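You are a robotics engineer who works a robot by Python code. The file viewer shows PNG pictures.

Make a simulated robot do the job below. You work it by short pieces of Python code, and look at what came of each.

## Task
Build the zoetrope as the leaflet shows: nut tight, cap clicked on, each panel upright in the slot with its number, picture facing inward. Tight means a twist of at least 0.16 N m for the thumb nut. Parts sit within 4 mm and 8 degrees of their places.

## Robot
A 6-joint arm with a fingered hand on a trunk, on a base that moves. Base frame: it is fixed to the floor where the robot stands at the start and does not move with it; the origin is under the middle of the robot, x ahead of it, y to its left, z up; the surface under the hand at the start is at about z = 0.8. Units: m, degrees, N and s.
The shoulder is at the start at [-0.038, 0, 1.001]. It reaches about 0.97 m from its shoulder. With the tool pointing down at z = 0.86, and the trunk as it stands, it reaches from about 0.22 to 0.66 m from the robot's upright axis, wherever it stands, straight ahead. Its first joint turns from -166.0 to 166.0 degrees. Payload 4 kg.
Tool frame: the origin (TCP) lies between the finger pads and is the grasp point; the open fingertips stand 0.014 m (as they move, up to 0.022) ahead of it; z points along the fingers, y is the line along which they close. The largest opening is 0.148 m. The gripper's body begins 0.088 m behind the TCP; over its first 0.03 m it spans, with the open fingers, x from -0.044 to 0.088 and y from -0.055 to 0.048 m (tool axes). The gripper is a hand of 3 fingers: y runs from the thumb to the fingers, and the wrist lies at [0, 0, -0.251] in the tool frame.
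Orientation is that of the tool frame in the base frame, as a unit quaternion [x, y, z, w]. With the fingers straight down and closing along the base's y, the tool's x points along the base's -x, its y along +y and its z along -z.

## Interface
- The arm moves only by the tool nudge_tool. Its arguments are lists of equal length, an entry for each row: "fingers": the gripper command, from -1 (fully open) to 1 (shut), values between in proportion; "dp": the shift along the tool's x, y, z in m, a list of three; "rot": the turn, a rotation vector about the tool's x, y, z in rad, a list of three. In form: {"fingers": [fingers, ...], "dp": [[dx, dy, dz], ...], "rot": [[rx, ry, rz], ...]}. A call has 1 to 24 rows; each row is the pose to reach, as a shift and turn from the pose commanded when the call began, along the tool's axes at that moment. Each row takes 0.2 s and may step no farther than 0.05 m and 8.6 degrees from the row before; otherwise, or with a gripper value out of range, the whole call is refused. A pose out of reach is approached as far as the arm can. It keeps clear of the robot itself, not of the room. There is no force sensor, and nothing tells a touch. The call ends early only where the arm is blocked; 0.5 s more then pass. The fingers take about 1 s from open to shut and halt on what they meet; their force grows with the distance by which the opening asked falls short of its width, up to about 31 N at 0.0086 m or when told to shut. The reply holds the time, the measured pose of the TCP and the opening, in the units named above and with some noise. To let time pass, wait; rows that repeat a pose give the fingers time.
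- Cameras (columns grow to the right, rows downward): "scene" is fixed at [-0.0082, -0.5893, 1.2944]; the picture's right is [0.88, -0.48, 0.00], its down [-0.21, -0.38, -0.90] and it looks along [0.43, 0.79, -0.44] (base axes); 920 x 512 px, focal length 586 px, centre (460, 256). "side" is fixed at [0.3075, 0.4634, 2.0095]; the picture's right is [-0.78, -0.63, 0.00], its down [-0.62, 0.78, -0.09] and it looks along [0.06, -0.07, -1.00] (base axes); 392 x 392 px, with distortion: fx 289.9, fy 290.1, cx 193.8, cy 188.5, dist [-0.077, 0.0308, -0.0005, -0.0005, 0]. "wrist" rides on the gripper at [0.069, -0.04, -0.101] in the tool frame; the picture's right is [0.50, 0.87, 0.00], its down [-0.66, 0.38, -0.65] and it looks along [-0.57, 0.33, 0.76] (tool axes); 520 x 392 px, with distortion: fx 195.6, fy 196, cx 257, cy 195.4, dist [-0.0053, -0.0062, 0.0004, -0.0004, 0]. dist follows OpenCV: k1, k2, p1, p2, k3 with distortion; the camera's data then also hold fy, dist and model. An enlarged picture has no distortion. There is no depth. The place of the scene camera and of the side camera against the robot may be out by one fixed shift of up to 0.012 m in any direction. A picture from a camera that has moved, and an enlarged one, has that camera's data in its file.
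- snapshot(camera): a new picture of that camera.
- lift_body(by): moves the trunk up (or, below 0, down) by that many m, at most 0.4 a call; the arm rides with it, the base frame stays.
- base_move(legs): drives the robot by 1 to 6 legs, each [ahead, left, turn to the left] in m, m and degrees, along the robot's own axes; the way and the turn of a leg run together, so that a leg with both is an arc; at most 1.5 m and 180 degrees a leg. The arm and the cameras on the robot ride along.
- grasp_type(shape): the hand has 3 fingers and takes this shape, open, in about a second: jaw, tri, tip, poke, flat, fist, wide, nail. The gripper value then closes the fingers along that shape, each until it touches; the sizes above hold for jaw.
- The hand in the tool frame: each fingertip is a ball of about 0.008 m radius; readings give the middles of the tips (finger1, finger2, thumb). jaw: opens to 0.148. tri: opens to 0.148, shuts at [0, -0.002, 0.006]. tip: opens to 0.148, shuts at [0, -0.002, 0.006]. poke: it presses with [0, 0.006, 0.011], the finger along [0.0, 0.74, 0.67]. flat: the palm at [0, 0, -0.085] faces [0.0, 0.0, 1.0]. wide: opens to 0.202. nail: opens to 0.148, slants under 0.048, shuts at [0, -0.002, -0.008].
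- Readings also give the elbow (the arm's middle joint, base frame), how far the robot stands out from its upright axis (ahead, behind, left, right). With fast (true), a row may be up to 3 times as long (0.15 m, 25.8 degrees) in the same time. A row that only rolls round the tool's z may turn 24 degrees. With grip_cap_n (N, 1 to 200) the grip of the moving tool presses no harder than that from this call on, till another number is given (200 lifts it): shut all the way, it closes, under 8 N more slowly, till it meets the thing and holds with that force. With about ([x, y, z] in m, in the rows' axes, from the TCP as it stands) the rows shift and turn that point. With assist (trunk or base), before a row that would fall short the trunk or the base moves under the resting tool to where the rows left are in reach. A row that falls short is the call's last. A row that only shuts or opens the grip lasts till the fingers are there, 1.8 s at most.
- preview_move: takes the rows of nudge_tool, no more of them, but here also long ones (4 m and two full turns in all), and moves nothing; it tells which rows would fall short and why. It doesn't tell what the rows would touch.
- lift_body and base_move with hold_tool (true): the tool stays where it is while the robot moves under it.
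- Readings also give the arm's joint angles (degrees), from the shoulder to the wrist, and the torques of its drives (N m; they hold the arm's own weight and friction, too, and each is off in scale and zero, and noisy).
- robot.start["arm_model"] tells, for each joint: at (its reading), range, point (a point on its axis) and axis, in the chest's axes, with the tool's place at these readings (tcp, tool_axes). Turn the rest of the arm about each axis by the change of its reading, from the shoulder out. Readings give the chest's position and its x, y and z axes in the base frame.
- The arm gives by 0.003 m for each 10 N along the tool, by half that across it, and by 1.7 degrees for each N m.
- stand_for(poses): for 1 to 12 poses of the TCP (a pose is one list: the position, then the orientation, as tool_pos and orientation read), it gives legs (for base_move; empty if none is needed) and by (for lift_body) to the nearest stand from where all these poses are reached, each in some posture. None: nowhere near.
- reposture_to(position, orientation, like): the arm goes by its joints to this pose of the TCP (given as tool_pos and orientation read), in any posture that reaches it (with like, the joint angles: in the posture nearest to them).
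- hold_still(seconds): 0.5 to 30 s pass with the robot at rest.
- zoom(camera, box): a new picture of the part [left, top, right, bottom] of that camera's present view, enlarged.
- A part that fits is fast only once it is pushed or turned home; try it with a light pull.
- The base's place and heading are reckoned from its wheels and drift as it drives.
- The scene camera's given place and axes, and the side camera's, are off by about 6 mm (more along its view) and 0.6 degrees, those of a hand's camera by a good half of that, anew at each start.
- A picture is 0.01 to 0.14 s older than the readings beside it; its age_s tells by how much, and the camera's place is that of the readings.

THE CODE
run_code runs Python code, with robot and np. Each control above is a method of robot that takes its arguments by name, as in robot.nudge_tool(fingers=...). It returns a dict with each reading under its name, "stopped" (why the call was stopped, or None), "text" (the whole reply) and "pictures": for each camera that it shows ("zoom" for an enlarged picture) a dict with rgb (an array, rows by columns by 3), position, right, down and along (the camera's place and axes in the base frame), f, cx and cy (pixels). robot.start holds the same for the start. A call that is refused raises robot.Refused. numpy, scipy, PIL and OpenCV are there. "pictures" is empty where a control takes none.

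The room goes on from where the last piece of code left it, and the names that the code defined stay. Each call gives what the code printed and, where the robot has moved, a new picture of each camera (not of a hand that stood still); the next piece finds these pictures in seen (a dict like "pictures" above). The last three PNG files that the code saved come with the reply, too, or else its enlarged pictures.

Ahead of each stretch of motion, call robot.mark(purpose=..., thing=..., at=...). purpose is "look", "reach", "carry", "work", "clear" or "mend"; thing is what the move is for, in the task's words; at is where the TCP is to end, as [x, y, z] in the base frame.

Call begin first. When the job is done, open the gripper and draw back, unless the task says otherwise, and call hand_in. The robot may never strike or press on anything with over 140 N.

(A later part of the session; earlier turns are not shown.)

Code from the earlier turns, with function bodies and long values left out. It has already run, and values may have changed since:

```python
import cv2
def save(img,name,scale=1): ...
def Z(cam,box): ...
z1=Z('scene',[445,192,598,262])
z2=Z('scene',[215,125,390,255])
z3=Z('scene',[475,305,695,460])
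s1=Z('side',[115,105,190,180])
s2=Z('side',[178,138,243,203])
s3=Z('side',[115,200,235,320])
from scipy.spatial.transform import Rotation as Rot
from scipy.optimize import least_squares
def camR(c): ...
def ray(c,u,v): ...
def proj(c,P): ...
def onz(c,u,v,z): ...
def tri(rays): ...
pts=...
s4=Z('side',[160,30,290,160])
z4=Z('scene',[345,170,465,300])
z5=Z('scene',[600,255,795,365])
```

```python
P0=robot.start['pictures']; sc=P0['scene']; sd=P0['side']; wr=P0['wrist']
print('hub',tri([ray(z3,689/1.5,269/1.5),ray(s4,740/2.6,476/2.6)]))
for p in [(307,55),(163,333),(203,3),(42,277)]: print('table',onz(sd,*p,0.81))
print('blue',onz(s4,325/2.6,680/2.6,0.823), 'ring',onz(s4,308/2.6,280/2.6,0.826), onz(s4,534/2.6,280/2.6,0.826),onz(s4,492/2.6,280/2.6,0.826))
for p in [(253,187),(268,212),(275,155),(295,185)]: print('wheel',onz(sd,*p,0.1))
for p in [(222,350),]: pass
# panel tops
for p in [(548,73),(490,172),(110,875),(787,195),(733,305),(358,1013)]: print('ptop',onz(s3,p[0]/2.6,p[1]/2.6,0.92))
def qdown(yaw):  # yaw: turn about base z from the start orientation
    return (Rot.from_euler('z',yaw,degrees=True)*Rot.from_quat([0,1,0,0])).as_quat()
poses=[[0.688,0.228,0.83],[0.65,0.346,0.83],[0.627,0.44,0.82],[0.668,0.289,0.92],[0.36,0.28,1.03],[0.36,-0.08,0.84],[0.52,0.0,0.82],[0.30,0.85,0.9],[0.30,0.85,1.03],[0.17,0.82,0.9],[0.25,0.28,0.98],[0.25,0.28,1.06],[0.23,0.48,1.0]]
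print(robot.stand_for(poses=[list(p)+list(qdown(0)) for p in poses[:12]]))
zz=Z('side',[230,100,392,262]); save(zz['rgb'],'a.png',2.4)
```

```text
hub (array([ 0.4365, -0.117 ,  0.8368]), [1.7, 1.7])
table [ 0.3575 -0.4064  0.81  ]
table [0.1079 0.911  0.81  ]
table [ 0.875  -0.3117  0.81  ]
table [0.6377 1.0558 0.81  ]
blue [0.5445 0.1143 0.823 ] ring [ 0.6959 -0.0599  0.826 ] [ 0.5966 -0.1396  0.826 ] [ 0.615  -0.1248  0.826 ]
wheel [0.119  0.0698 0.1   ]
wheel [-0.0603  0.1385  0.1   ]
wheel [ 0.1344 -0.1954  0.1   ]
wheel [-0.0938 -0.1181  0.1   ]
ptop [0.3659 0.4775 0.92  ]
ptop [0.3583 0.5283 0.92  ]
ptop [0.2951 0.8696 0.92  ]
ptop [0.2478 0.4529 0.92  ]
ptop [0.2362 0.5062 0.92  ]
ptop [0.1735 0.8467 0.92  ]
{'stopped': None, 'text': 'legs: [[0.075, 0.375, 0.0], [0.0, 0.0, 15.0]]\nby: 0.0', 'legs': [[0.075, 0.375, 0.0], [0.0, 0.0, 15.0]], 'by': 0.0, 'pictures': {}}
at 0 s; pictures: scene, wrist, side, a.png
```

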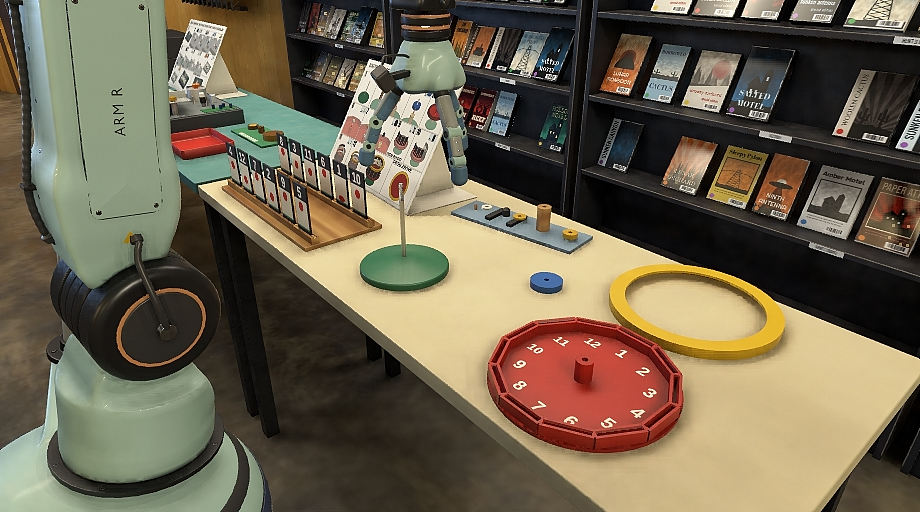

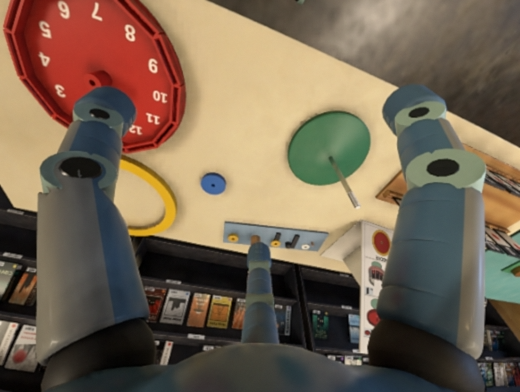

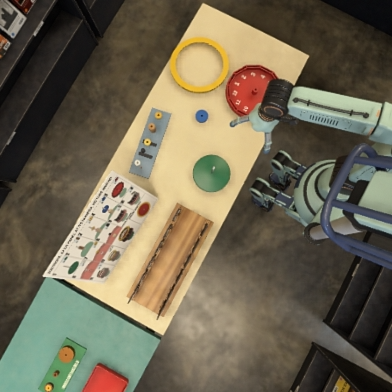

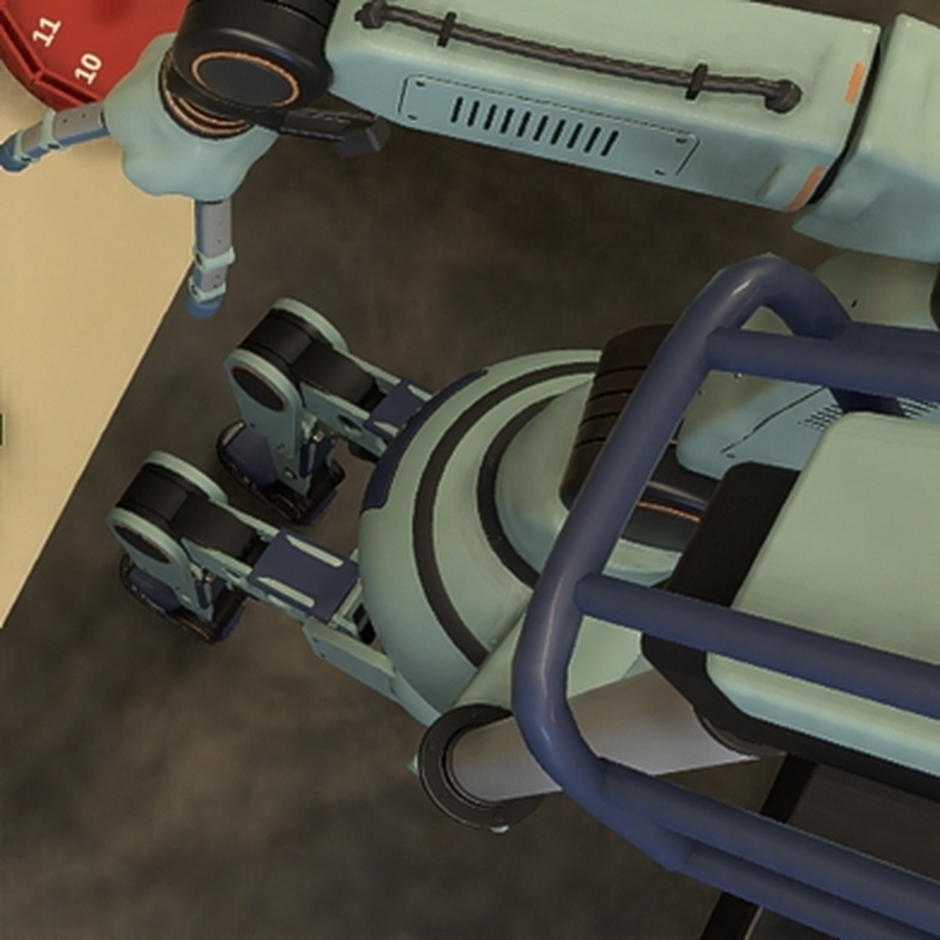

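```python
import pickle,os
ST={}
ST['rackA']=Z('scene',[215,135,368,220]); ST['rackB']=Z('scene',[240,160,393,255])
ST['rackT1']=Z('side',[160,198,225,263]); ST['rackT2']=Z('side',[135,228,200,293]); ST['rackT3']=Z('side',[118,258,183,323])
ST['hand']=Z('scene',[345,100,498,195]); ST['handT']=Z('side',[222,95,287,160])
save(ST['rackA']['rgb'],'a.png',1.5);save(ST['rackB']['rgb'],'b.png',1.5);save(ST['hand']['rgb'],'c.png',1.5)
print(os.getcwd(),os.listdir('.'))
```

```text
/workdir/runs/start0 ['l1.png', 'now.json', '.link', 'l2.png', '.new', 'a.png', '.mark', 'c.png', '.shown', 'l0.png', 'printed.txt', 'pics', 'b.png']
at 0 s; pictures: a.png, b.png, c.png
```

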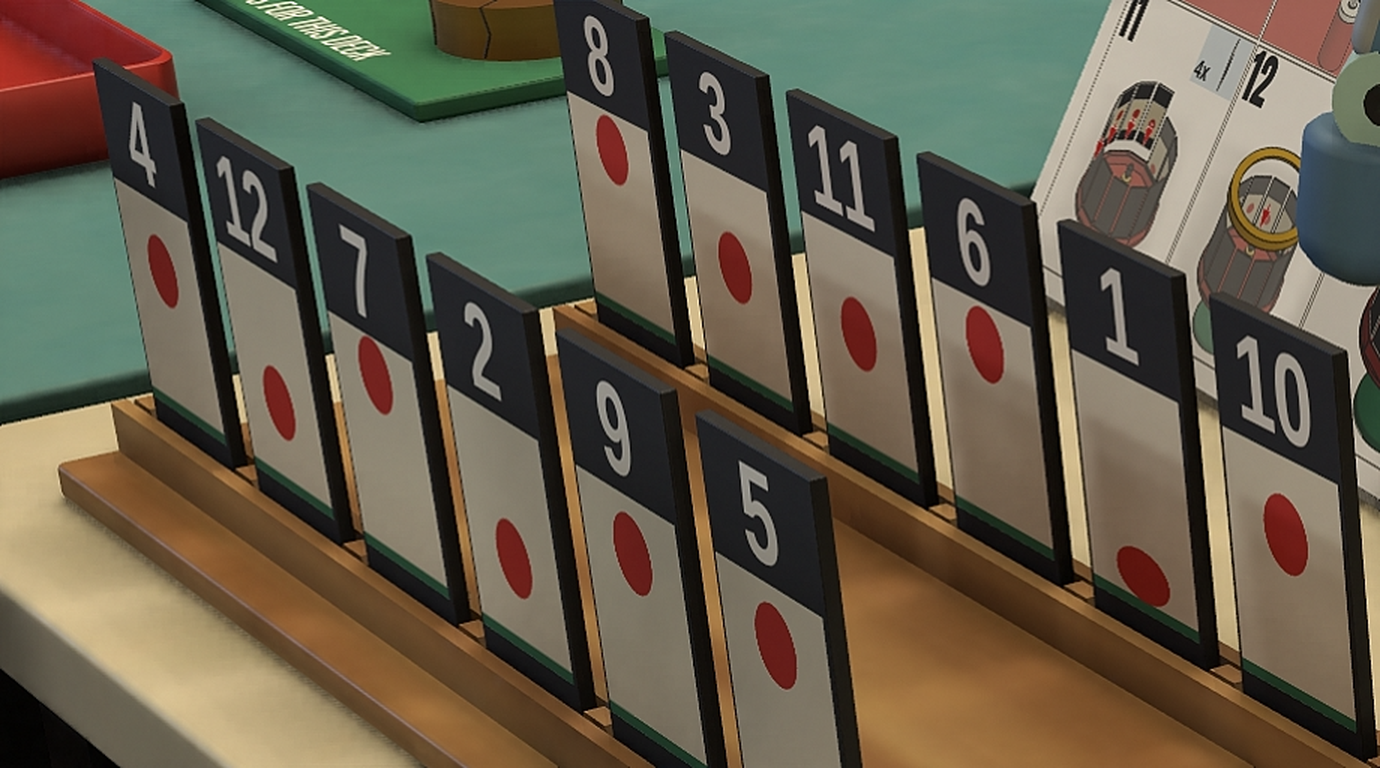

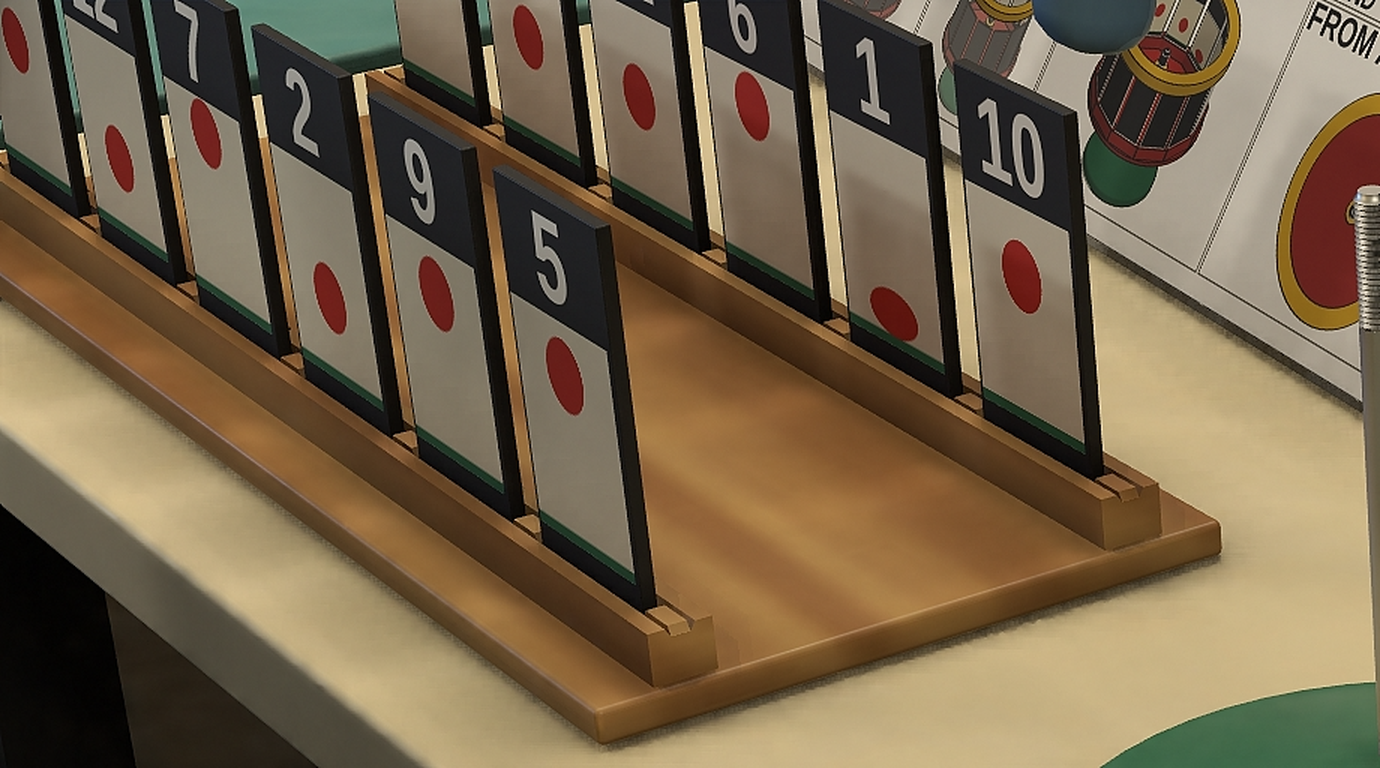

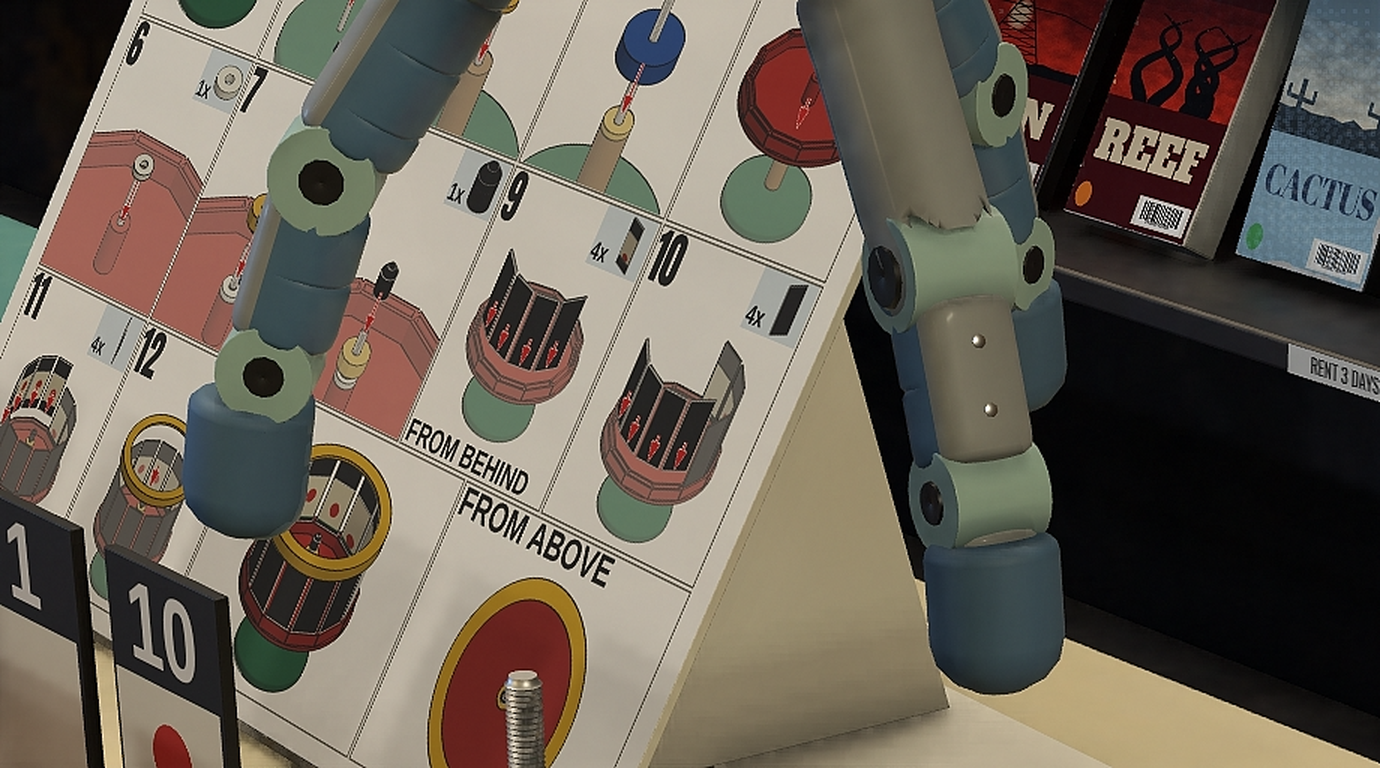

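```python
ST['w_sp']=Z('wrist',[285,105,400,215]); ST['w_tray']=Z('wrist',[190,165,335,265]); ST['w_hub']=Z('wrist',[30,20,190,140])
for k,n in zip(['w_sp','w_tray','w_hub'],'abc'):
    save(ST[k]['rgb'],n+'.png',2.4); print({a:(b if a!='rgb' else b.shape) for a,b in ST[k].items()})
```

```text
{'position': array([0.262 , 0.0582, 1.1678]), 'right': array([-0.5014,  0.8652, -0.0017]), 'down': array([0.6542, 0.3804, 0.6537]), 'along': array([ 0.5662,  0.3266, -0.7568]), 'f': 692.2, 'cx': -44.9, 'cy': 322.0, 'age_s': 0.103, 'rgb': (392, 520, 3)}
{'position': array([0.262 , 0.0582, 1.1678]), 'right': array([-0.5014,  0.8652, -0.0017]), 'down': array([0.6542, 0.3804, 0.6537]), 'along': array([ 0.5662,  0.3266, -0.7568]), 'f': 700.2, 'cx': 240.0, 'cy': 125.6, 'age_s': 0.103, 'rgb': (392, 520, 3)}
{'position': array([0.262 , 0.0582, 1.1678]), 'right': array([-0.5014,  0.8652, -0.0017]), 'down': array([0.6542, 0.3804, 0.6537]), 'along': array([ 0.5662,  0.3266, -0.7568]), 'f': 595.1, 'cx': 724.0, 'cy': 559.5, 'age_s': 0.103, 'rgb': (392, 520, 3)}
at 0 s; pictures: a.png, b.png, c.png
```

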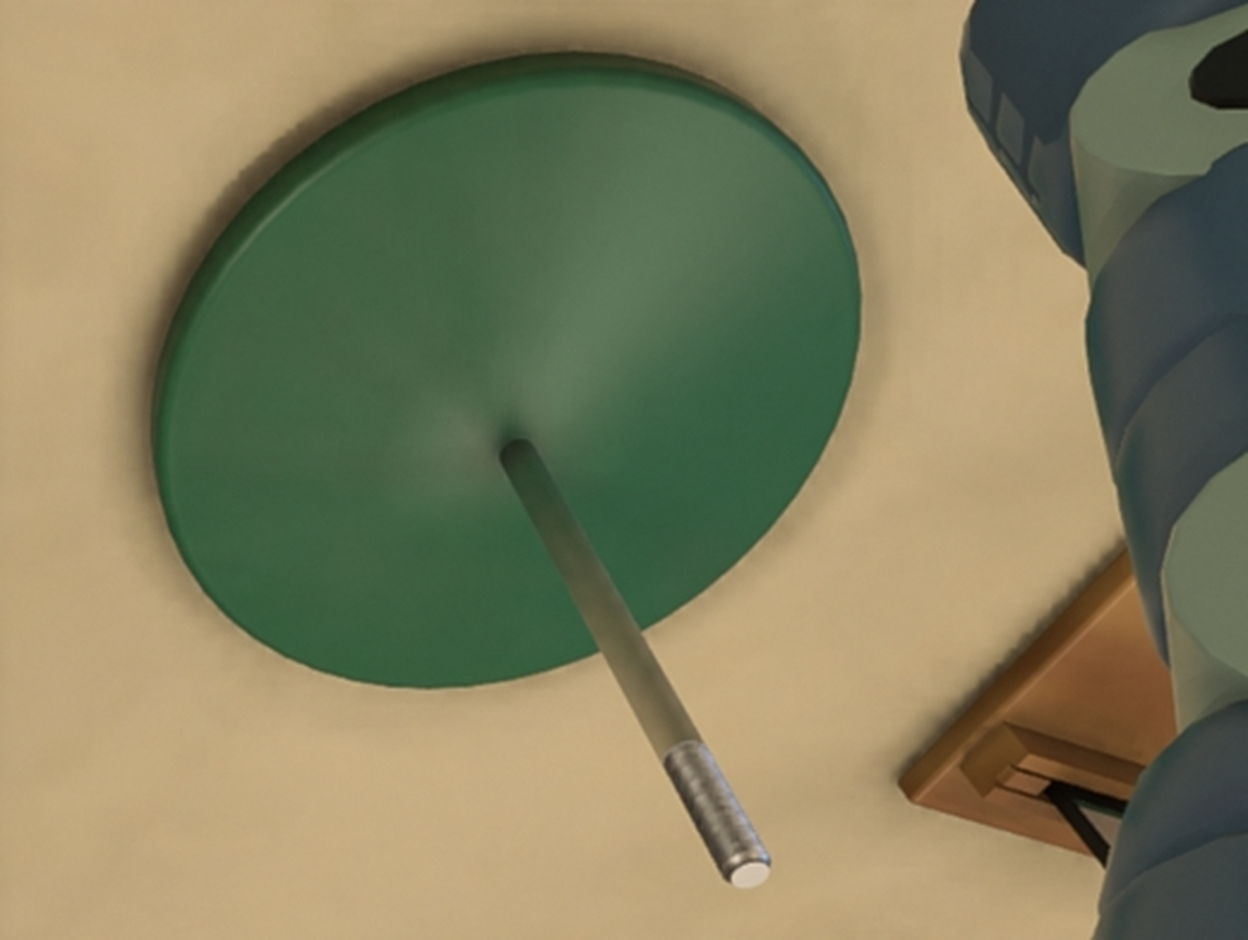

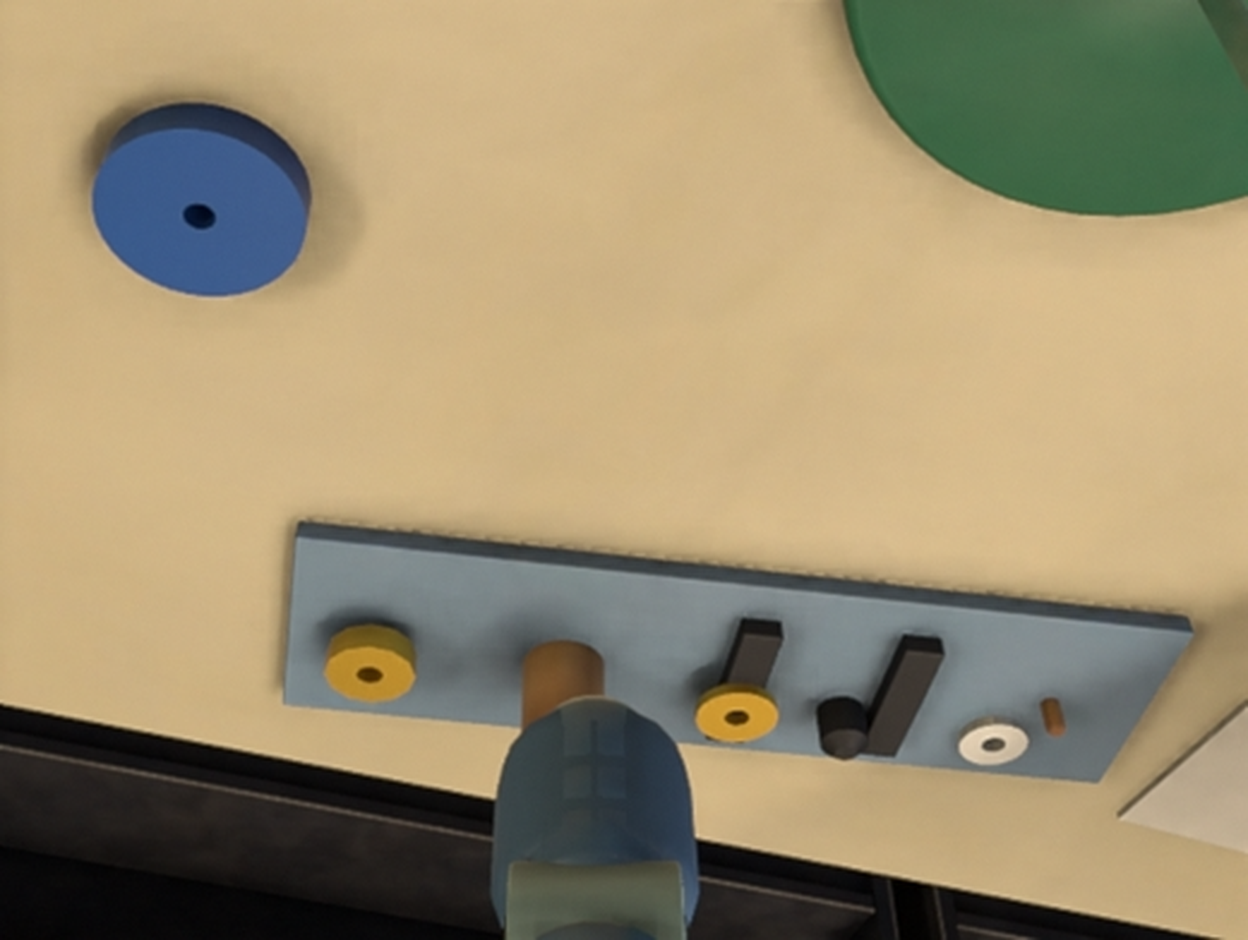

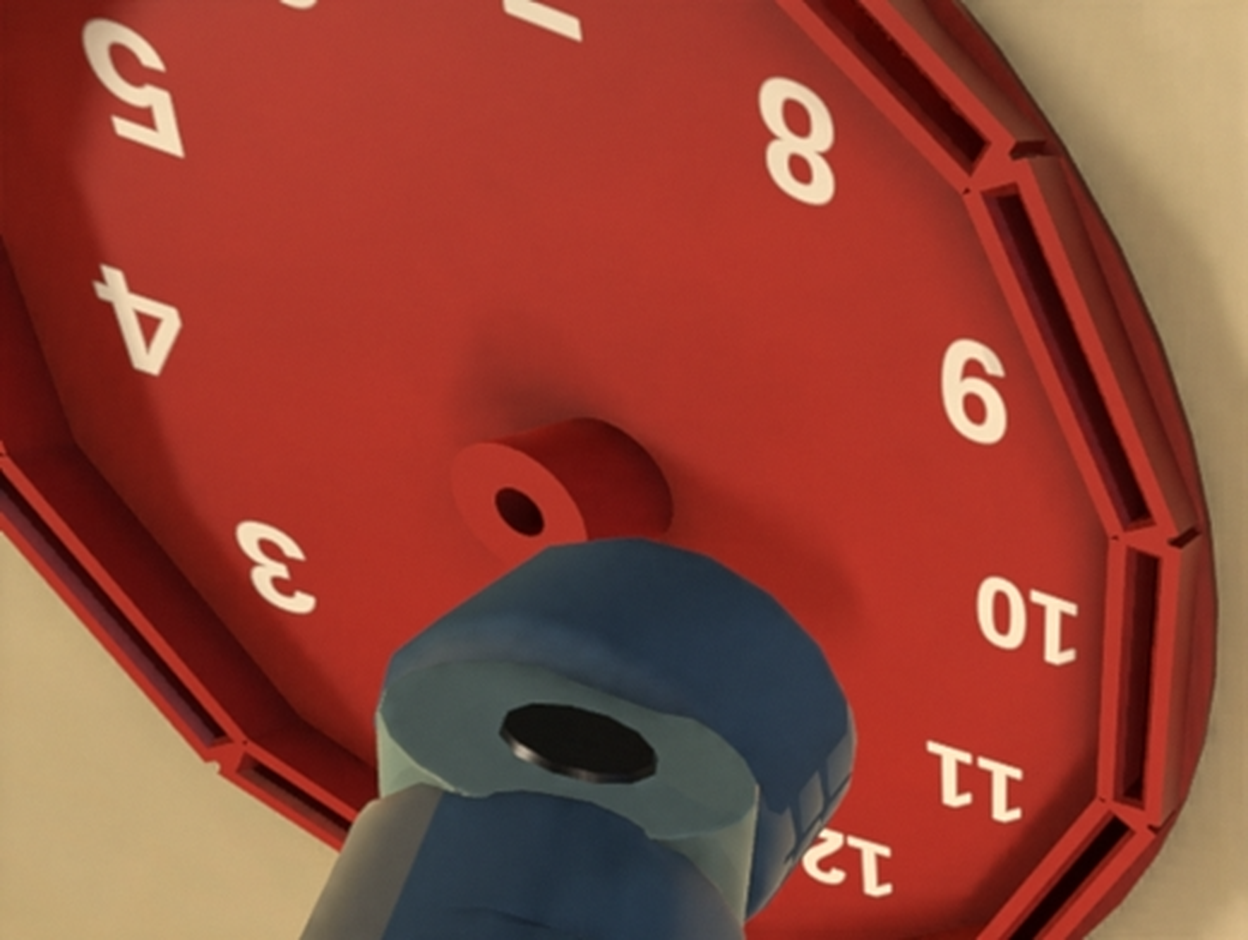

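```python
for i in range(4):
    r=robot.snapshot(camera='wrist')
    print([k for k in r.keys()] if i==0 else '', r.get('t'), r.get('tool_pos'), r.get('orientation'), r['pictures']['wrist']['position'], r['pictures']['wrist']['right'])
print(r['text'])
r=robot.preview_move(fingers=[-1],dp=[[0,0,0.01]],rot=[[0,0,0]]); print(r)
import inspect
print([a for a in dir(robot) if not a.startswith('_')])
```

```text
['stopped', 'text', 'taken', 'pictures'] None None None [0.262  0.0582 1.1678] [-0.5014  0.8652 -0.0017]
 None None None [0.262  0.0582 1.1678] [-0.5014  0.8652 -0.0017]
 None None None [0.262  0.0582 1.1678] [-0.5014  0.8652 -0.0017]
 None None None [0.262  0.0582 1.1678] [-0.5014  0.8652 -0.0017]
taken
{'stopped': None, 'text': 'every row is in reach\nfingertips at the last pose, as now bent (base frame): [[0.26, 0.139, 1.05], [0.402, 0.139, 1.05], [0.331, 0.016, 1.05]]', 'every row is in reach': '', 'fingertips at the last pose, as now bent (base frame)': [[0.26, 0.139, 1.05], [0.402, 0.139, 1.05], [0.331, 0.016, 1.05]], 'pictures': {}}
['Refused', 'start']
at 0 s; pictures: scene, wrist, side
```

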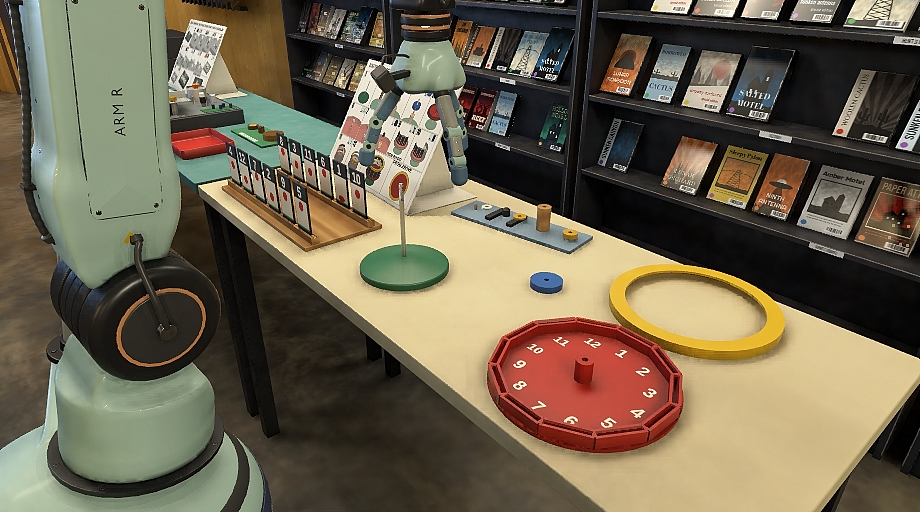

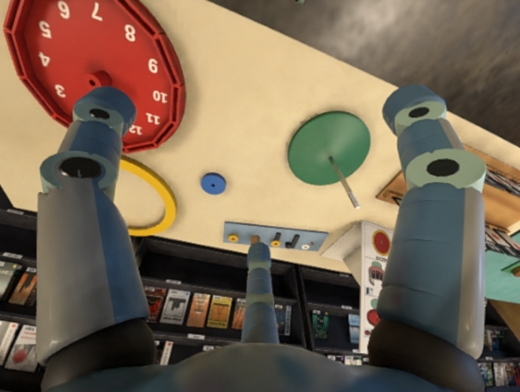

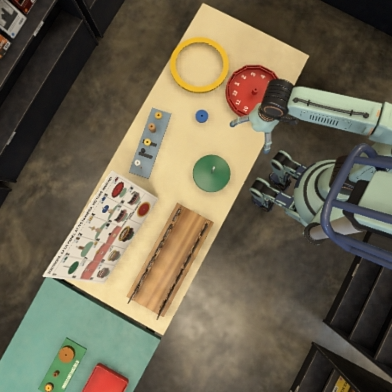

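```python
def strip(c): return {a:b for a,b in c.items() if a!='rgb'}
OBS=[]  # (kind, cam, u, v, name, epoch, sigma_px)
def ob(kind,c,scale,d,epoch=0,sig=1.0):
    for k,(u,v) in d.items(): OBS.append((kind,strip(c),(u+0.5)/scale-0.5,(v+0.5)/scale-0.5,k,epoch,sig))
ob('scene',z1,1.5,{k:a for k,(a,b) in pts.items()})
ob('side',s1,2.6,{k:b for k,(a,b) in pts.items()})
ob('scene',z2,1.5,{'sptop':(1270,346),'rc1':(708,729),'rc2':(1160,591),'rc3':(213,364)},sig=1.5)
ob('side',s3,2.6,{'rc1':(834,186),'rc2':(531,25),'rc3':(416,988)},sig=1.5)
ob('side',s2,2.6,{'sptop':(561,457),'spbot':(528,546)})
ob('scene',z4,1.5,{'spbot':(685,508)})
ob('scene',z3,1.5,{'hub':(689,269)})
ob('side',s4,2.6,{'hub':(740,476),'blue':(325,680)})
zb=Z('scene',[440,180,610,300]); ob('scene',zb,1,{'blue':(552,425)})
ob('wrist',ST['w_sp'],2.4,{'sptop':(750,875),'spbot':(517,455),'rc1':(912,802)})
ob('wrist',ST['w_tray'],2.4,{'blue':(199,215),'nut':(369,674),'bw':(736,717),'ww':(993,744),'tc2':(297,536),'tc1':(284,704),'tc3':(1194,632),'tc4':(1099,782)})
ob('wrist',ST['w_hub'],2.4,{'hub':(519,511)})
# drum inner corners (between slots n and n+1)
ob('scene',z3,1.5,{'d8':(265,291),'d9':(318,174),'d10':(456,98),'d2':(1121,341),'d1':(1019,209),'d12':(848,119),'d11':(646,80),'d3':(1109,483)},sig=1.5)
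ob('wrist',ST['w_hub'],2.4,{'d8':(966,190),'d9':(1115,538),'d10':(1102,800),'d2':(244,742),'d3':(4,455)})
ob('side',s4,2.6,{'d2':(675,305),'d1':(586,356),'d12':(540,443),'d11':(543,546),'d10':(597,631),'d3':(776,302)},sig=1.5)
FIX={} # name -> (known position, sigma, epoch)
SAMEZ=[['tc1','tc2','tc3','tc4'],['rc1','rc2','rc3'],['d8','d9','d10','d11','d12','d1','d2','d3']]
VERT=[('sptop','spbot')]
CAL={'scene':np.zeros(6),'side':np.zeros(6),'wrist':np.zeros(6),'odo':np.zeros(3)}
def corr(kind,c,epoch=1,cal=None):
    cal=cal or CAL; p=cal[kind]; c=dict(c); R=camR(c)
    u,s,vt=np.linalg.svd(R); R=u@vt
    pos=np.array(c['position'],float)+(R.T@p[:3] if kind=='wrist' else p[:3])
    R=Rot.from_rotvec(p[3:]).as_matrix()@R
    if kind=='wrist' and epoch==0:
        o=cal['odo']; Q=Rot.from_euler('z',o[2]).as_matrix(); pos=Q@pos+[o[0],o[1],0]; R=R@Q.T
    c['position']=pos; c['right'],c['down'],c['along']=R; return c
PT={}
def BA(odo_sig=1e-5,verbose=True,extra=None):
    names=sorted({o[4] for o in OBS})
    for n in names:
        if n not in PT:
            rs=[ray(corr(o[0],o[1],o[5]),o[2],o[3]) for o in OBS if o[4]==n]
            PT[n]=tri(rs)[0] if len(rs)>1 else FIX[n][0]
    def unpack(x):
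        cal={'scene':x[:6],'side':x[6:12],'wrist':x[12:18],'odo':x[18:21]}
        return cal,{n:x[21+3*i:24+3*i] for i,n in enumerate(names)}
    def res(x,det=False):
        cal,P=unpack(x); r=[]; cache={}; D=[]
        for k,c,u,v,n,e,s in OBS:
            key=(k,tuple(c['position']),tuple(c['right']),c['f'],c['cx'],c['cy'],e)
            if key not in cache: cache[key]=corr(k,c,e,cal)
            d=proj(cache[key],P[n])-[u,v]
            if k=='wrist':
                dist=np.linalg.norm(P[n]-c['position']); s=np.hypot(s,c['f']*np.hypot(0.0003/dist,0.0005))
            r+=list(d/s); D.append((k,n,e,d.round(1)))
        if det: return D
        for k in('scene','side'): r+=list(cal[k][:3]/0.012)+list(cal[k][3:]/0.01)
        r+=list(cal['wrist'][:3]/0.003)+list(cal['wrist'][3:]/0.006)+list(cal['odo']/[odo_sig,odo_sig,odo_sig])
        for g in SAMEZ:
            z=np.array([P[n][2] for n in g]); r+=list((z-z.mean())/0.0002)
        for a,b in VERT: r+=list((P[a][:2]-P[b][:2])/0.0002)
        for n,(p,s,e) in FIX.items():
            p=np.array(p,float)
            if e==0: o=cal['odo']; p=Rot.from_euler('z',o[2]).apply(p)+[o[0],o[1],0]
            if n in P: r+=list((P[n]-p)/s)
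        if extra: r+=list(extra(cal,P))
        return np.array(r)
    x0=np.r_[CAL['scene'],CAL['side'],CAL['wrist'],CAL['odo'],np.concatenate([PT[n] for n in names])]
    s=least_squares(res,x0,loss='soft_l1',f_scale=2.0,x_scale=0.001)
    cal,P=unpack(s.x); CAL.update({k:v.copy() for k,v in cal.items()}); PT.update({k:v.copy() for k,v in P.items()})
    cov=np.linalg.inv(s.jac.T@s.jac); sg=np.sqrt(np.diag(cov))
    if verbose:
        print('cost',s.cost,len(s.fun))
        for i,k in enumerate(CAL): print(k,CAL[k],sg[6*i:6*i+len(CAL[k])])
        for i,n in enumerate(names): print(n,PT[n],sg[21+3*i:24+3*i])
        print([d for d in res(s.x,True) if np.abs(d[3]).max()>2])
# fingertips in the scene picture (ball centres)
tp=np.array([0.331,0.0983,1.0653])
FIX['f1_0']=(tp+[-0.071,0.041,-0.006],0.0015,0); FIX['th_0']=(tp+[0,-0.082,-0.006],0.0015,0)
ob('scene',ST['hand'],1.5,{'f1_0':(246,480),'th_0':(995,634)},sig=4)
BA()
```

```text
cost 690.737201422362 178
scene [ 0.0089  0.0068  0.0045  0.0136 -0.0021  0.0027] [0.0044 0.0061 0.0034 0.0029 0.0043 0.0027]
side [-0.002  -0.0027  0.0035 -0.0048 -0.0012  0.0046] [0.0051 0.0067 0.0087 0.0037 0.0042 0.0047]
wrist [-0.0048 -0.0018  0.004  -0.0002  0.0025 -0.0031] [0.0025 0.0019 0.0028 0.003  0.0037 0.0037]
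odo [-0. -0. -0.] [0. 0. 0.]
blue [0.5483 0.1031 0.8174] [0.0035 0.0038 0.0035]
bw [0.6529 0.3389 0.8252] [0.0045 0.0051 0.0036]
cap [0.6446 0.3771 0.8315] [0.0045 0.0053 0.0035]
d1 [ 0.5503 -0.1325  0.8265] [0.0037 0.0037 0.0033]
d10 [ 0.4461 -0.0137  0.8266] [0.0028 0.0034 0.0033]
d11 [ 0.5012 -0.0317  0.8265] [0.0033 0.0036 0.0033]
d12 [ 0.5394 -0.0763  0.8265] [0.0036 0.0036 0.0033]
d2 [ 0.5308 -0.1878  0.8266] [0.0035 0.0038 0.0033]
d3 [ 0.487  -0.225   0.8265] [0.0033 0.0039 0.0033]
d8 [ 0.3467 -0.0637  0.8265] [0.0023 0.0033 0.0033]
d9 [ 0.3897 -0.0254  0.8265] [0.0024 0.0033 0.0033]
f1_0 [0.2589 0.1399 1.06  ] [0.0014 0.0015 0.0012]
hub [ 0.4381 -0.1253  0.8418] [0.0028 0.0034 0.0032]
nut [0.6907 0.2203 0.8274] [0.0047 0.0045 0.0035]
pin [0.6055 0.4378 0.8254] [0.0043 0.0057 0.0036]
rc1 [0.3245 0.3759 0.8124] [0.0034 0.0058 0.0036]
rc2 [0.3948 0.4579 0.8125] [0.0031 0.0059 0.0036]
rc3 [0.1446 0.8504 0.8125] [0.0042 0.0092 0.0036]
spacer [0.6708 0.2818 0.8628] [0.0046 0.0048 0.0032]
spbot [0.3615 0.2718 0.8322] [0.0024 0.0044 0.0032]
sptop [0.3615 0.2718 0.9672] [0.0024 0.0044 0.0023]
tc1 [0.7388 0.2084 0.8131] [0.0051 0.0045 0.0036]
tc2 [0.6568 0.1771 0.8131] [0.0044 0.0042 0.0036]
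tc3 [0.5518 0.4532 0.8131] [0.0039 0.0058 0.0036]
tc4 [0.6347 0.4847 0.8131] [0.0046 0.0061 0.0036]
th_0 [0.3313 0.0162 1.0595] [0.0013 0.0014 0.0012]
ww [0.6305 0.4323 0.8173] [0.0045 0.0057 0.0037]
[('scene', 'rc1', 0, array([229.4,  -2.5])), ('side', 'rc1', 0, array([-35.1, -77.1])), ('wrist', 'rc1', 0, array([   3.8, -130.9])), ('scene', 'd8', 0, array([-2.6,  0.8])), ('scene', 'f1_0', 0, array([2.2, 1.1]))]
at 0 s; pictures: 036_zoom.png
```

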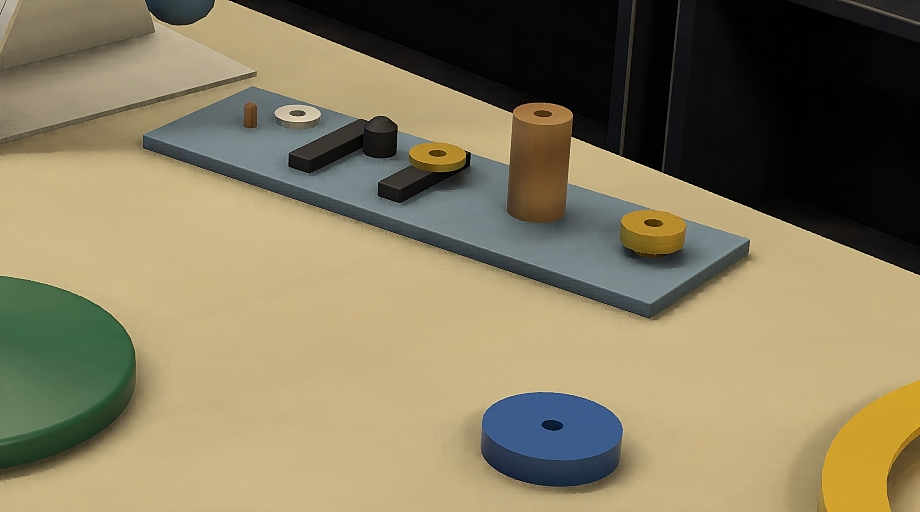

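```python
OBS[:]=[(o[0],o[1],o[2],o[3],'rc2' if (o[0]=='wrist' and o[4]=='rc1') else o[4],o[5],o[6]) for o in OBS]
del PT['rc1']
BA()
def hz(c,u,v,xy,sc=1.5):
    o,d=ray(c,(u+.5)/sc-.5,(v+.5)/sc-.5); t=np.dot(np.array(xy[:2])-o[:2],d[:2])/np.dot(d[:2],d[:2]); p=o+t*d; return p[2]
def wd(c,px,P,sc=1.5): return px/sc/c['f']*np.dot(np.array(P)-c['position'],c['along'])
c1=corr('scene',z1); c3=corr('scene',z3); c4=corr('scene',z4); c5=corr('scene',z5); cb=corr('scene',zb)
print('spacer d',wd(c1,127,PT['spacer']),'hole',wd(c1,38,PT['spacer']),'nut d',wd(c1,140,PT['nut']),wd(c1,41,PT['nut']),'bw',wd(c1,122,PT['bw']),wd(c1,37,PT['bw']),'ww',wd(c1,98,PT['ww']),wd(c1,35,PT['ww']),'cap',wd(c1,72,PT['cap']))
print('hub',wd(c3,94,PT['hub']),wd(c3,34,PT['hub']),'spindle',wd(c4,26,PT['sptop']),'blue',wd(cb,141,PT['blue'],1),wd(cb,22,PT['blue'],1))
print('tray bottom',hz(c1,1127,631,PT['tc2']))
```

```text
cost 13.69081955310561 178
scene [ 0.008   0.0036  0.0071  0.0156 -0.0016  0.0017] [0.0045 0.0062 0.0033 0.0027 0.0043 0.0027]
side [-0.004  -0.0045  0.0053 -0.0042  0.0012  0.0065] [0.005  0.0066 0.0087 0.0036 0.0041 0.0047]
wrist [-0.0033 -0.0019  0.0058 -0.0006  0.0058 -0.0021] [0.0024 0.0019 0.003  0.0029 0.0037 0.0037]
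odo [-0.  0. -0.] [0. 0. 0.]
blue [0.5496 0.1034 0.8153] [0.0035 0.0038 0.0035]
bw [0.6539 0.3395 0.8232] [0.0046 0.0051 0.0036]
cap [0.6456 0.3778 0.8295] [0.0045 0.0054 0.0035]
d1 [ 0.5521 -0.1332  0.8243] [0.0038 0.0038 0.0033]
d10 [ 0.4472 -0.0134  0.8243] [0.0028 0.0035 0.0033]
d11 [ 0.5025 -0.0318  0.8243] [0.0033 0.0037 0.0033]
d12 [ 0.541  -0.0767  0.8243] [0.0037 0.0037 0.0033]
d2 [ 0.5325 -0.1887  0.8243] [0.0036 0.0039 0.0033]
d3 [ 0.4886 -0.2261  0.8243] [0.0034 0.004  0.0033]
d8 [ 0.3474 -0.0634  0.8243] [0.0024 0.0034 0.0033]
d9 [ 0.3906 -0.025   0.8243] [0.0025 0.0034 0.0033]
f1_0 [0.2587 0.14   1.0601] [0.0014 0.0015 0.0012]
hub [ 0.4393 -0.1256  0.8396] [0.0029 0.0035 0.0032]
nut [0.6922 0.2207 0.8253] [0.0047 0.0045 0.0035]
pin [0.6062 0.4387 0.8234] [0.0043 0.0057 0.0036]
rc1 [0.2261 0.425  0.812 ] [0.0027 0.0056 0.0035]
rc2 [0.3943 0.4583 0.8119] [0.0031 0.0059 0.0035]
rc3 [0.1431 0.851  0.812 ] [0.0043 0.0092 0.0036]
spacer [0.6721 0.2822 0.861 ] [0.0046 0.0048 0.0033]
spbot [0.3615 0.2718 0.8311] [0.0024 0.0044 0.0033]
sptop [0.3615 0.2718 0.9665] [0.0024 0.0044 0.0023]
tc1 [0.7405 0.2087 0.811 ] [0.0052 0.0046 0.0036]
tc2 [0.6583 0.1774 0.8109] [0.0044 0.0043 0.0036]
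tc3 [0.5524 0.4541 0.811 ] [0.004  0.0058 0.0036]
tc4 [0.6356 0.4857 0.8109] [0.0047 0.0061 0.0036]
th_0 [0.3315 0.0161 1.0595] [0.0013 0.0014 0.0012]
ww [0.6314 0.4331 0.8152] [0.0045 0.0057 0.0037]
[('scene', 'd8', 0, array([-2.5,  0.6])), ('scene', 'f1_0', 0, array([2.5, 1.2]))]
spacer d 0.02801422286847512 hole 0.008382208417339011 nut d 0.030270260601804443 0.008864862033385587 bw 0.02815552317362161 0.00853897014281967 ww 0.023855680965725247 0.008519886059187588 cap 0.01693572454276773
hub 0.02451829248950331 0.008868318560033112 spindle 0.007329878819874217 blue 0.05607865864393884 0.00874986163238762
tray bottom 0.8043086308538625
at 0 s; pictures: none, as the robot has not moved
```

```python
AM=robot.start['arm_model']
def FK(q,cp,ca):
    R=np.eye(3); t=np.zeros(3)
    for i in range(7):
        ax=np.array(AM['axis'][i]); 
        if np.linalg.norm(ax)<0.5: continue
        ax=ax/np.linalg.norm(ax); Q=Rot.from_rotvec(ax*np.radians(q[i]-AM['at'][i])).as_matrix(); p=np.array(AM['point'][i])
        t=t+R@(p-Q@p); R=R@Q
    p=R@np.array(AM['tcp'])+t; T=R@np.array(AM['tool_axes']).T
    C=np.array(ca).T
    return np.array(cp)+C@p, C@T
def Rdown(yaw): return Rot.from_quat(qdown(yaw)).as_matrix()
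def IK(p,R,cp,ca,q0=None):
    q0=np.array(AM['at'] if q0 is None else q0,float); idx=[0,1,3,4,5,6]
    def f(x):
        q=q0.copy(); q[idx]=x; pp,RR=FK(q,cp,ca)
        return np.r_[(pp-p)*10,Rot.from_matrix(RR@R.T).as_rotvec()]
    s=least_squares(f,q0[idx],bounds=([-164,-84,2,-164,-115,-400],[164,118,147,164,115,400]))
    q=q0.copy(); q[idx]=s.x; return q,np.linalg.norm(s.fun)
cp0=np.array(robot.start['chest position']); ca0=np.array(robot.start['chest axes'])
print(FK(robot.start['joint angles'],cp0,ca0))
def chest_at(x,y,h):
    Q=Rot.from_euler('z',h,degrees=True).as_matrix(); return Q@cp0+[x,y,0],ca0@Q.T
tg={'nut':[0.692,0.221,0.826],'spacer':[0.672,0.282,0.86],'spacerup':[0.672,0.282,1.0],'ww':[0.631,0.433,0.812],'hub':[0.439,-0.126,0.83],'ringedge':[0.60,-0.005,0.82],'ringc':[0.696,-0.06,0.82],'p8':[0.30,0.84,0.91],'p8up':[0.30,0.84,1.03],'p4':[0.18,0.815,0.91],'p5':[0.24,0.47,0.91],'p5up':[0.24,0.47,1.05],'near':[0.248,0.272,1.0],'nearup':[0.248,0.272,1.14],'spup':[0.36,0.27,1.04]}
for st in [(0.077,0.28,15),(0.06,0.28,15)]:
    cp,ca=chest_at(*st); print(st)
    for k,p in tg.items():
        q,e=IK(np.array(p),Rdown(-40),cp,ca); print(' ',k,q.round(0),round(e,4))
```

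```text
(array([0.3306, 0.0988, 1.0658]), array([[-1.    , -0.0011,  0.0011],
       [-0.0011,  1.    ,  0.0013],
       [-0.0011,  0.0013, -1.    ]]))
(0.077, 0.28, 15)
  nut [ 20.  43.   0.  61.   4.  65. -57.] 0.0
  spacer [ 15.  37.   0.  67.   3.  65. -51.] 0.0
  spacerup [ 15.  32.   0.  52.   3.  84. -50.] 0.0
  ww [ -0.  37.   0.  75.  -0.  56. -35.] 0.0
  hub [  62.   34.    0.   89.   13.   52. -104.] 0.0
  ringedge [ 43.  41.   0.  72.   9.  59. -82.] 0.0
  ringc [ 43.  70.   0.  12.   8.  87. -78.] 0.0511
  p8 [-53.  37.   0.  66. -10.  71.  21.] 0.0
  p8up [-55.  35.   0.  49.  -9.  89.  20.] 0.0
  p4 [-64.  29.   0.  84. -11.  63.  34.] 0.0
  p5 [-34. -14.   0. 139.  -9.  46.   5.] 0.0
  p5up [-38. -24.   0. 123.  -7.  72.   5.] 0.0
  near [ 19. -36.   0. 139.   4.  66. -56.] 0.0
  nearup [ 23. -38.   0. 117.   4.  91. -58.] 0.0
  spup [ 19. -19.   0. 119.   4.  70. -55.] 0.0
(0.06, 0.28, 15)
  nut [ 20.  47.   0.  54.   4.  68. -56.] 0.0
  spacer [ 15.  40.   0.  61.   3.  68. -51.] 0.0
  spacerup [ 15.  37.   0.  44.   3.  88. -50.] 0.0
  ww [ -0.  39.   0.  70.  -0.  59. -35.] 0.0
  hub [  60.   35.    0.   86.   12.   54. -102.] 0.0
  ringedge [ 42.  43.   0.  67.   9.  62. -80.] 0.0
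  ringc [ 42.  70.   0.  12.   8.  84. -77.] 0.1073
  p8 [-52.  38.   0.  63.  -9.  72.  19.] 0.0
  p8up [-54.  37.   0.  46.  -9.  90.  18.] 0.0
  p4 [-62.  29.   0.  83. -11.  63.  32.] 0.0
  p5 [-31. -12.   0. 137.  -8.  46.   2.] 0.0
  p5up [-35. -22.   0. 121.  -7.  72.   1.] 0.0
  near [ 19. -33.   0. 137.   4.  65. -55.] 0.0
  nearup [ 22. -35.   0. 115.   4.  90. -57.] 0.0
  spup [ 18. -17.   0. 116.   4.  70. -54.] 0.0
at 0 s; pictures: none, as the robot has not moved
```

```python
robot.mark(purpose='reach',thing='spacer',at=[0.374,0.435,1.065])
r=robot.base_move(legs=[[0.113,0.243,15.0]])
print(r['text'])
last=r
```

```text
t: 3.0
tool_pos: [0.3791, 0.4291, 1.0647]
orientation: [-0.126, 0.992, -0.001, 0.0]
width: 0.1479
shape: jaw
fingertips: [[0.0712, 0.0414, 0.0054], [-0.0715, 0.0417, 0.0056], [0.0005, -0.0819, 0.0058]]
joint angles: [-18.1, -10.7, 0.0, 105.8, -3.6, 74.1, -71.2]
joint torques: [-0.59, -9.43, 0.05, -7.43, -0.1, 0.07, 0.0]
elbow: [0.0943, 0.2408, 1.3737]
trunk travel left (down, up): [-0.15, 0.167]
robot x, y, heading: [0.0856, 0.2492, 14.4]
stands out: [0.414, 0.316, 0.337, 0.26]
chest position: [0.0186, 0.2342, 1.0058]
chest axes: [[0.9495, 0.2452, -0.196], [-0.2501, 0.9682, -0.0002], [0.1898, 0.0492, 0.9806]]
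at 3 s; pictures: scene, wrist, side
```

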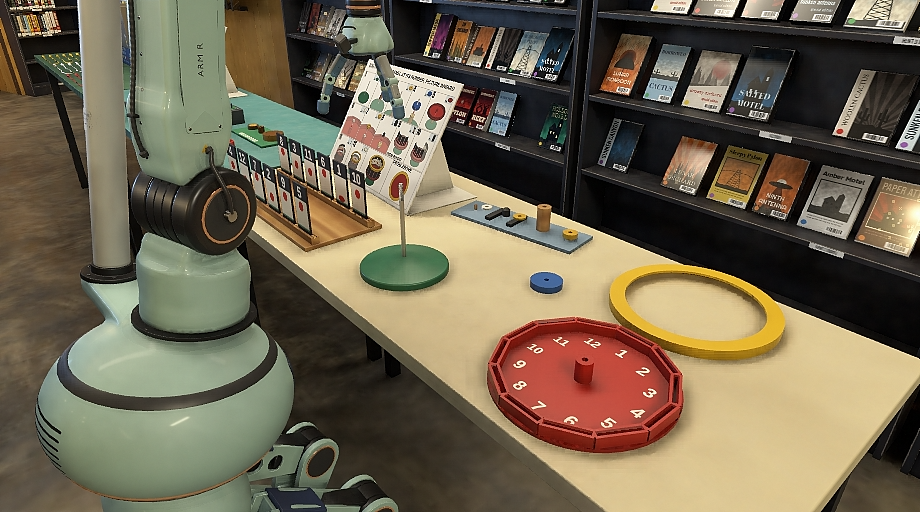

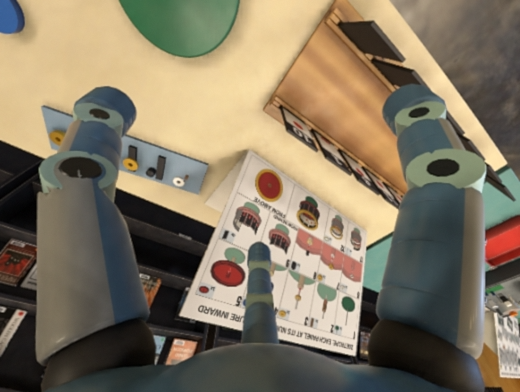

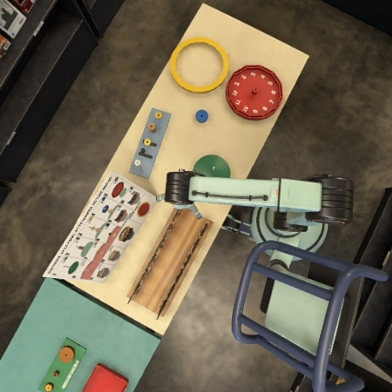

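```python
print(strip(seen['wrist'])); print(strip(seen['scene']))
a=Z('scene',[320,55,473,140]); save(a['rgb'],'a.png',1.6)
b=Z('scene',[320,125,473,210]); save(b['rgb'],'b.png',1.6)
ST['w2_leaf']=Z('wrist',[215,160,375,290]); save(np.rot90(ST['w2_leaf']['rgb'],2),'c.png',2.6)
ST['h2']=b
ST['h2s']=a
```

```text
{'position': array([0.3232, 0.373 , 1.1665]), 'right': array([-0.6997,  0.7144, -0.0026]), 'down': array([0.5399, 0.5311, 0.653 ]), 'along': array([ 0.468 ,  0.4555, -0.7573]), 'f': 195.6, 'cx': 257.0, 'cy': 195.4, 'fy': 196.0, 'dist': array([-0.0053, -0.0062,  0.0004, -0.0004,  0.    ]), 'model': 'radial', 'age_s': 0.105}
{'position': array([-0.0082, -0.5893,  1.2944]), 'right': array([ 0.8756, -0.483 ,  0.    ]), 'down': array([-0.2121, -0.3845, -0.8984]), 'along': array([ 0.434 ,  0.7867, -0.4391]), 'f': 586.5, 'cx': 460.0, 'cy': 256.0, 'age_s': 0.101}
at 3 s; pictures: a.png, b.png, c.png
```

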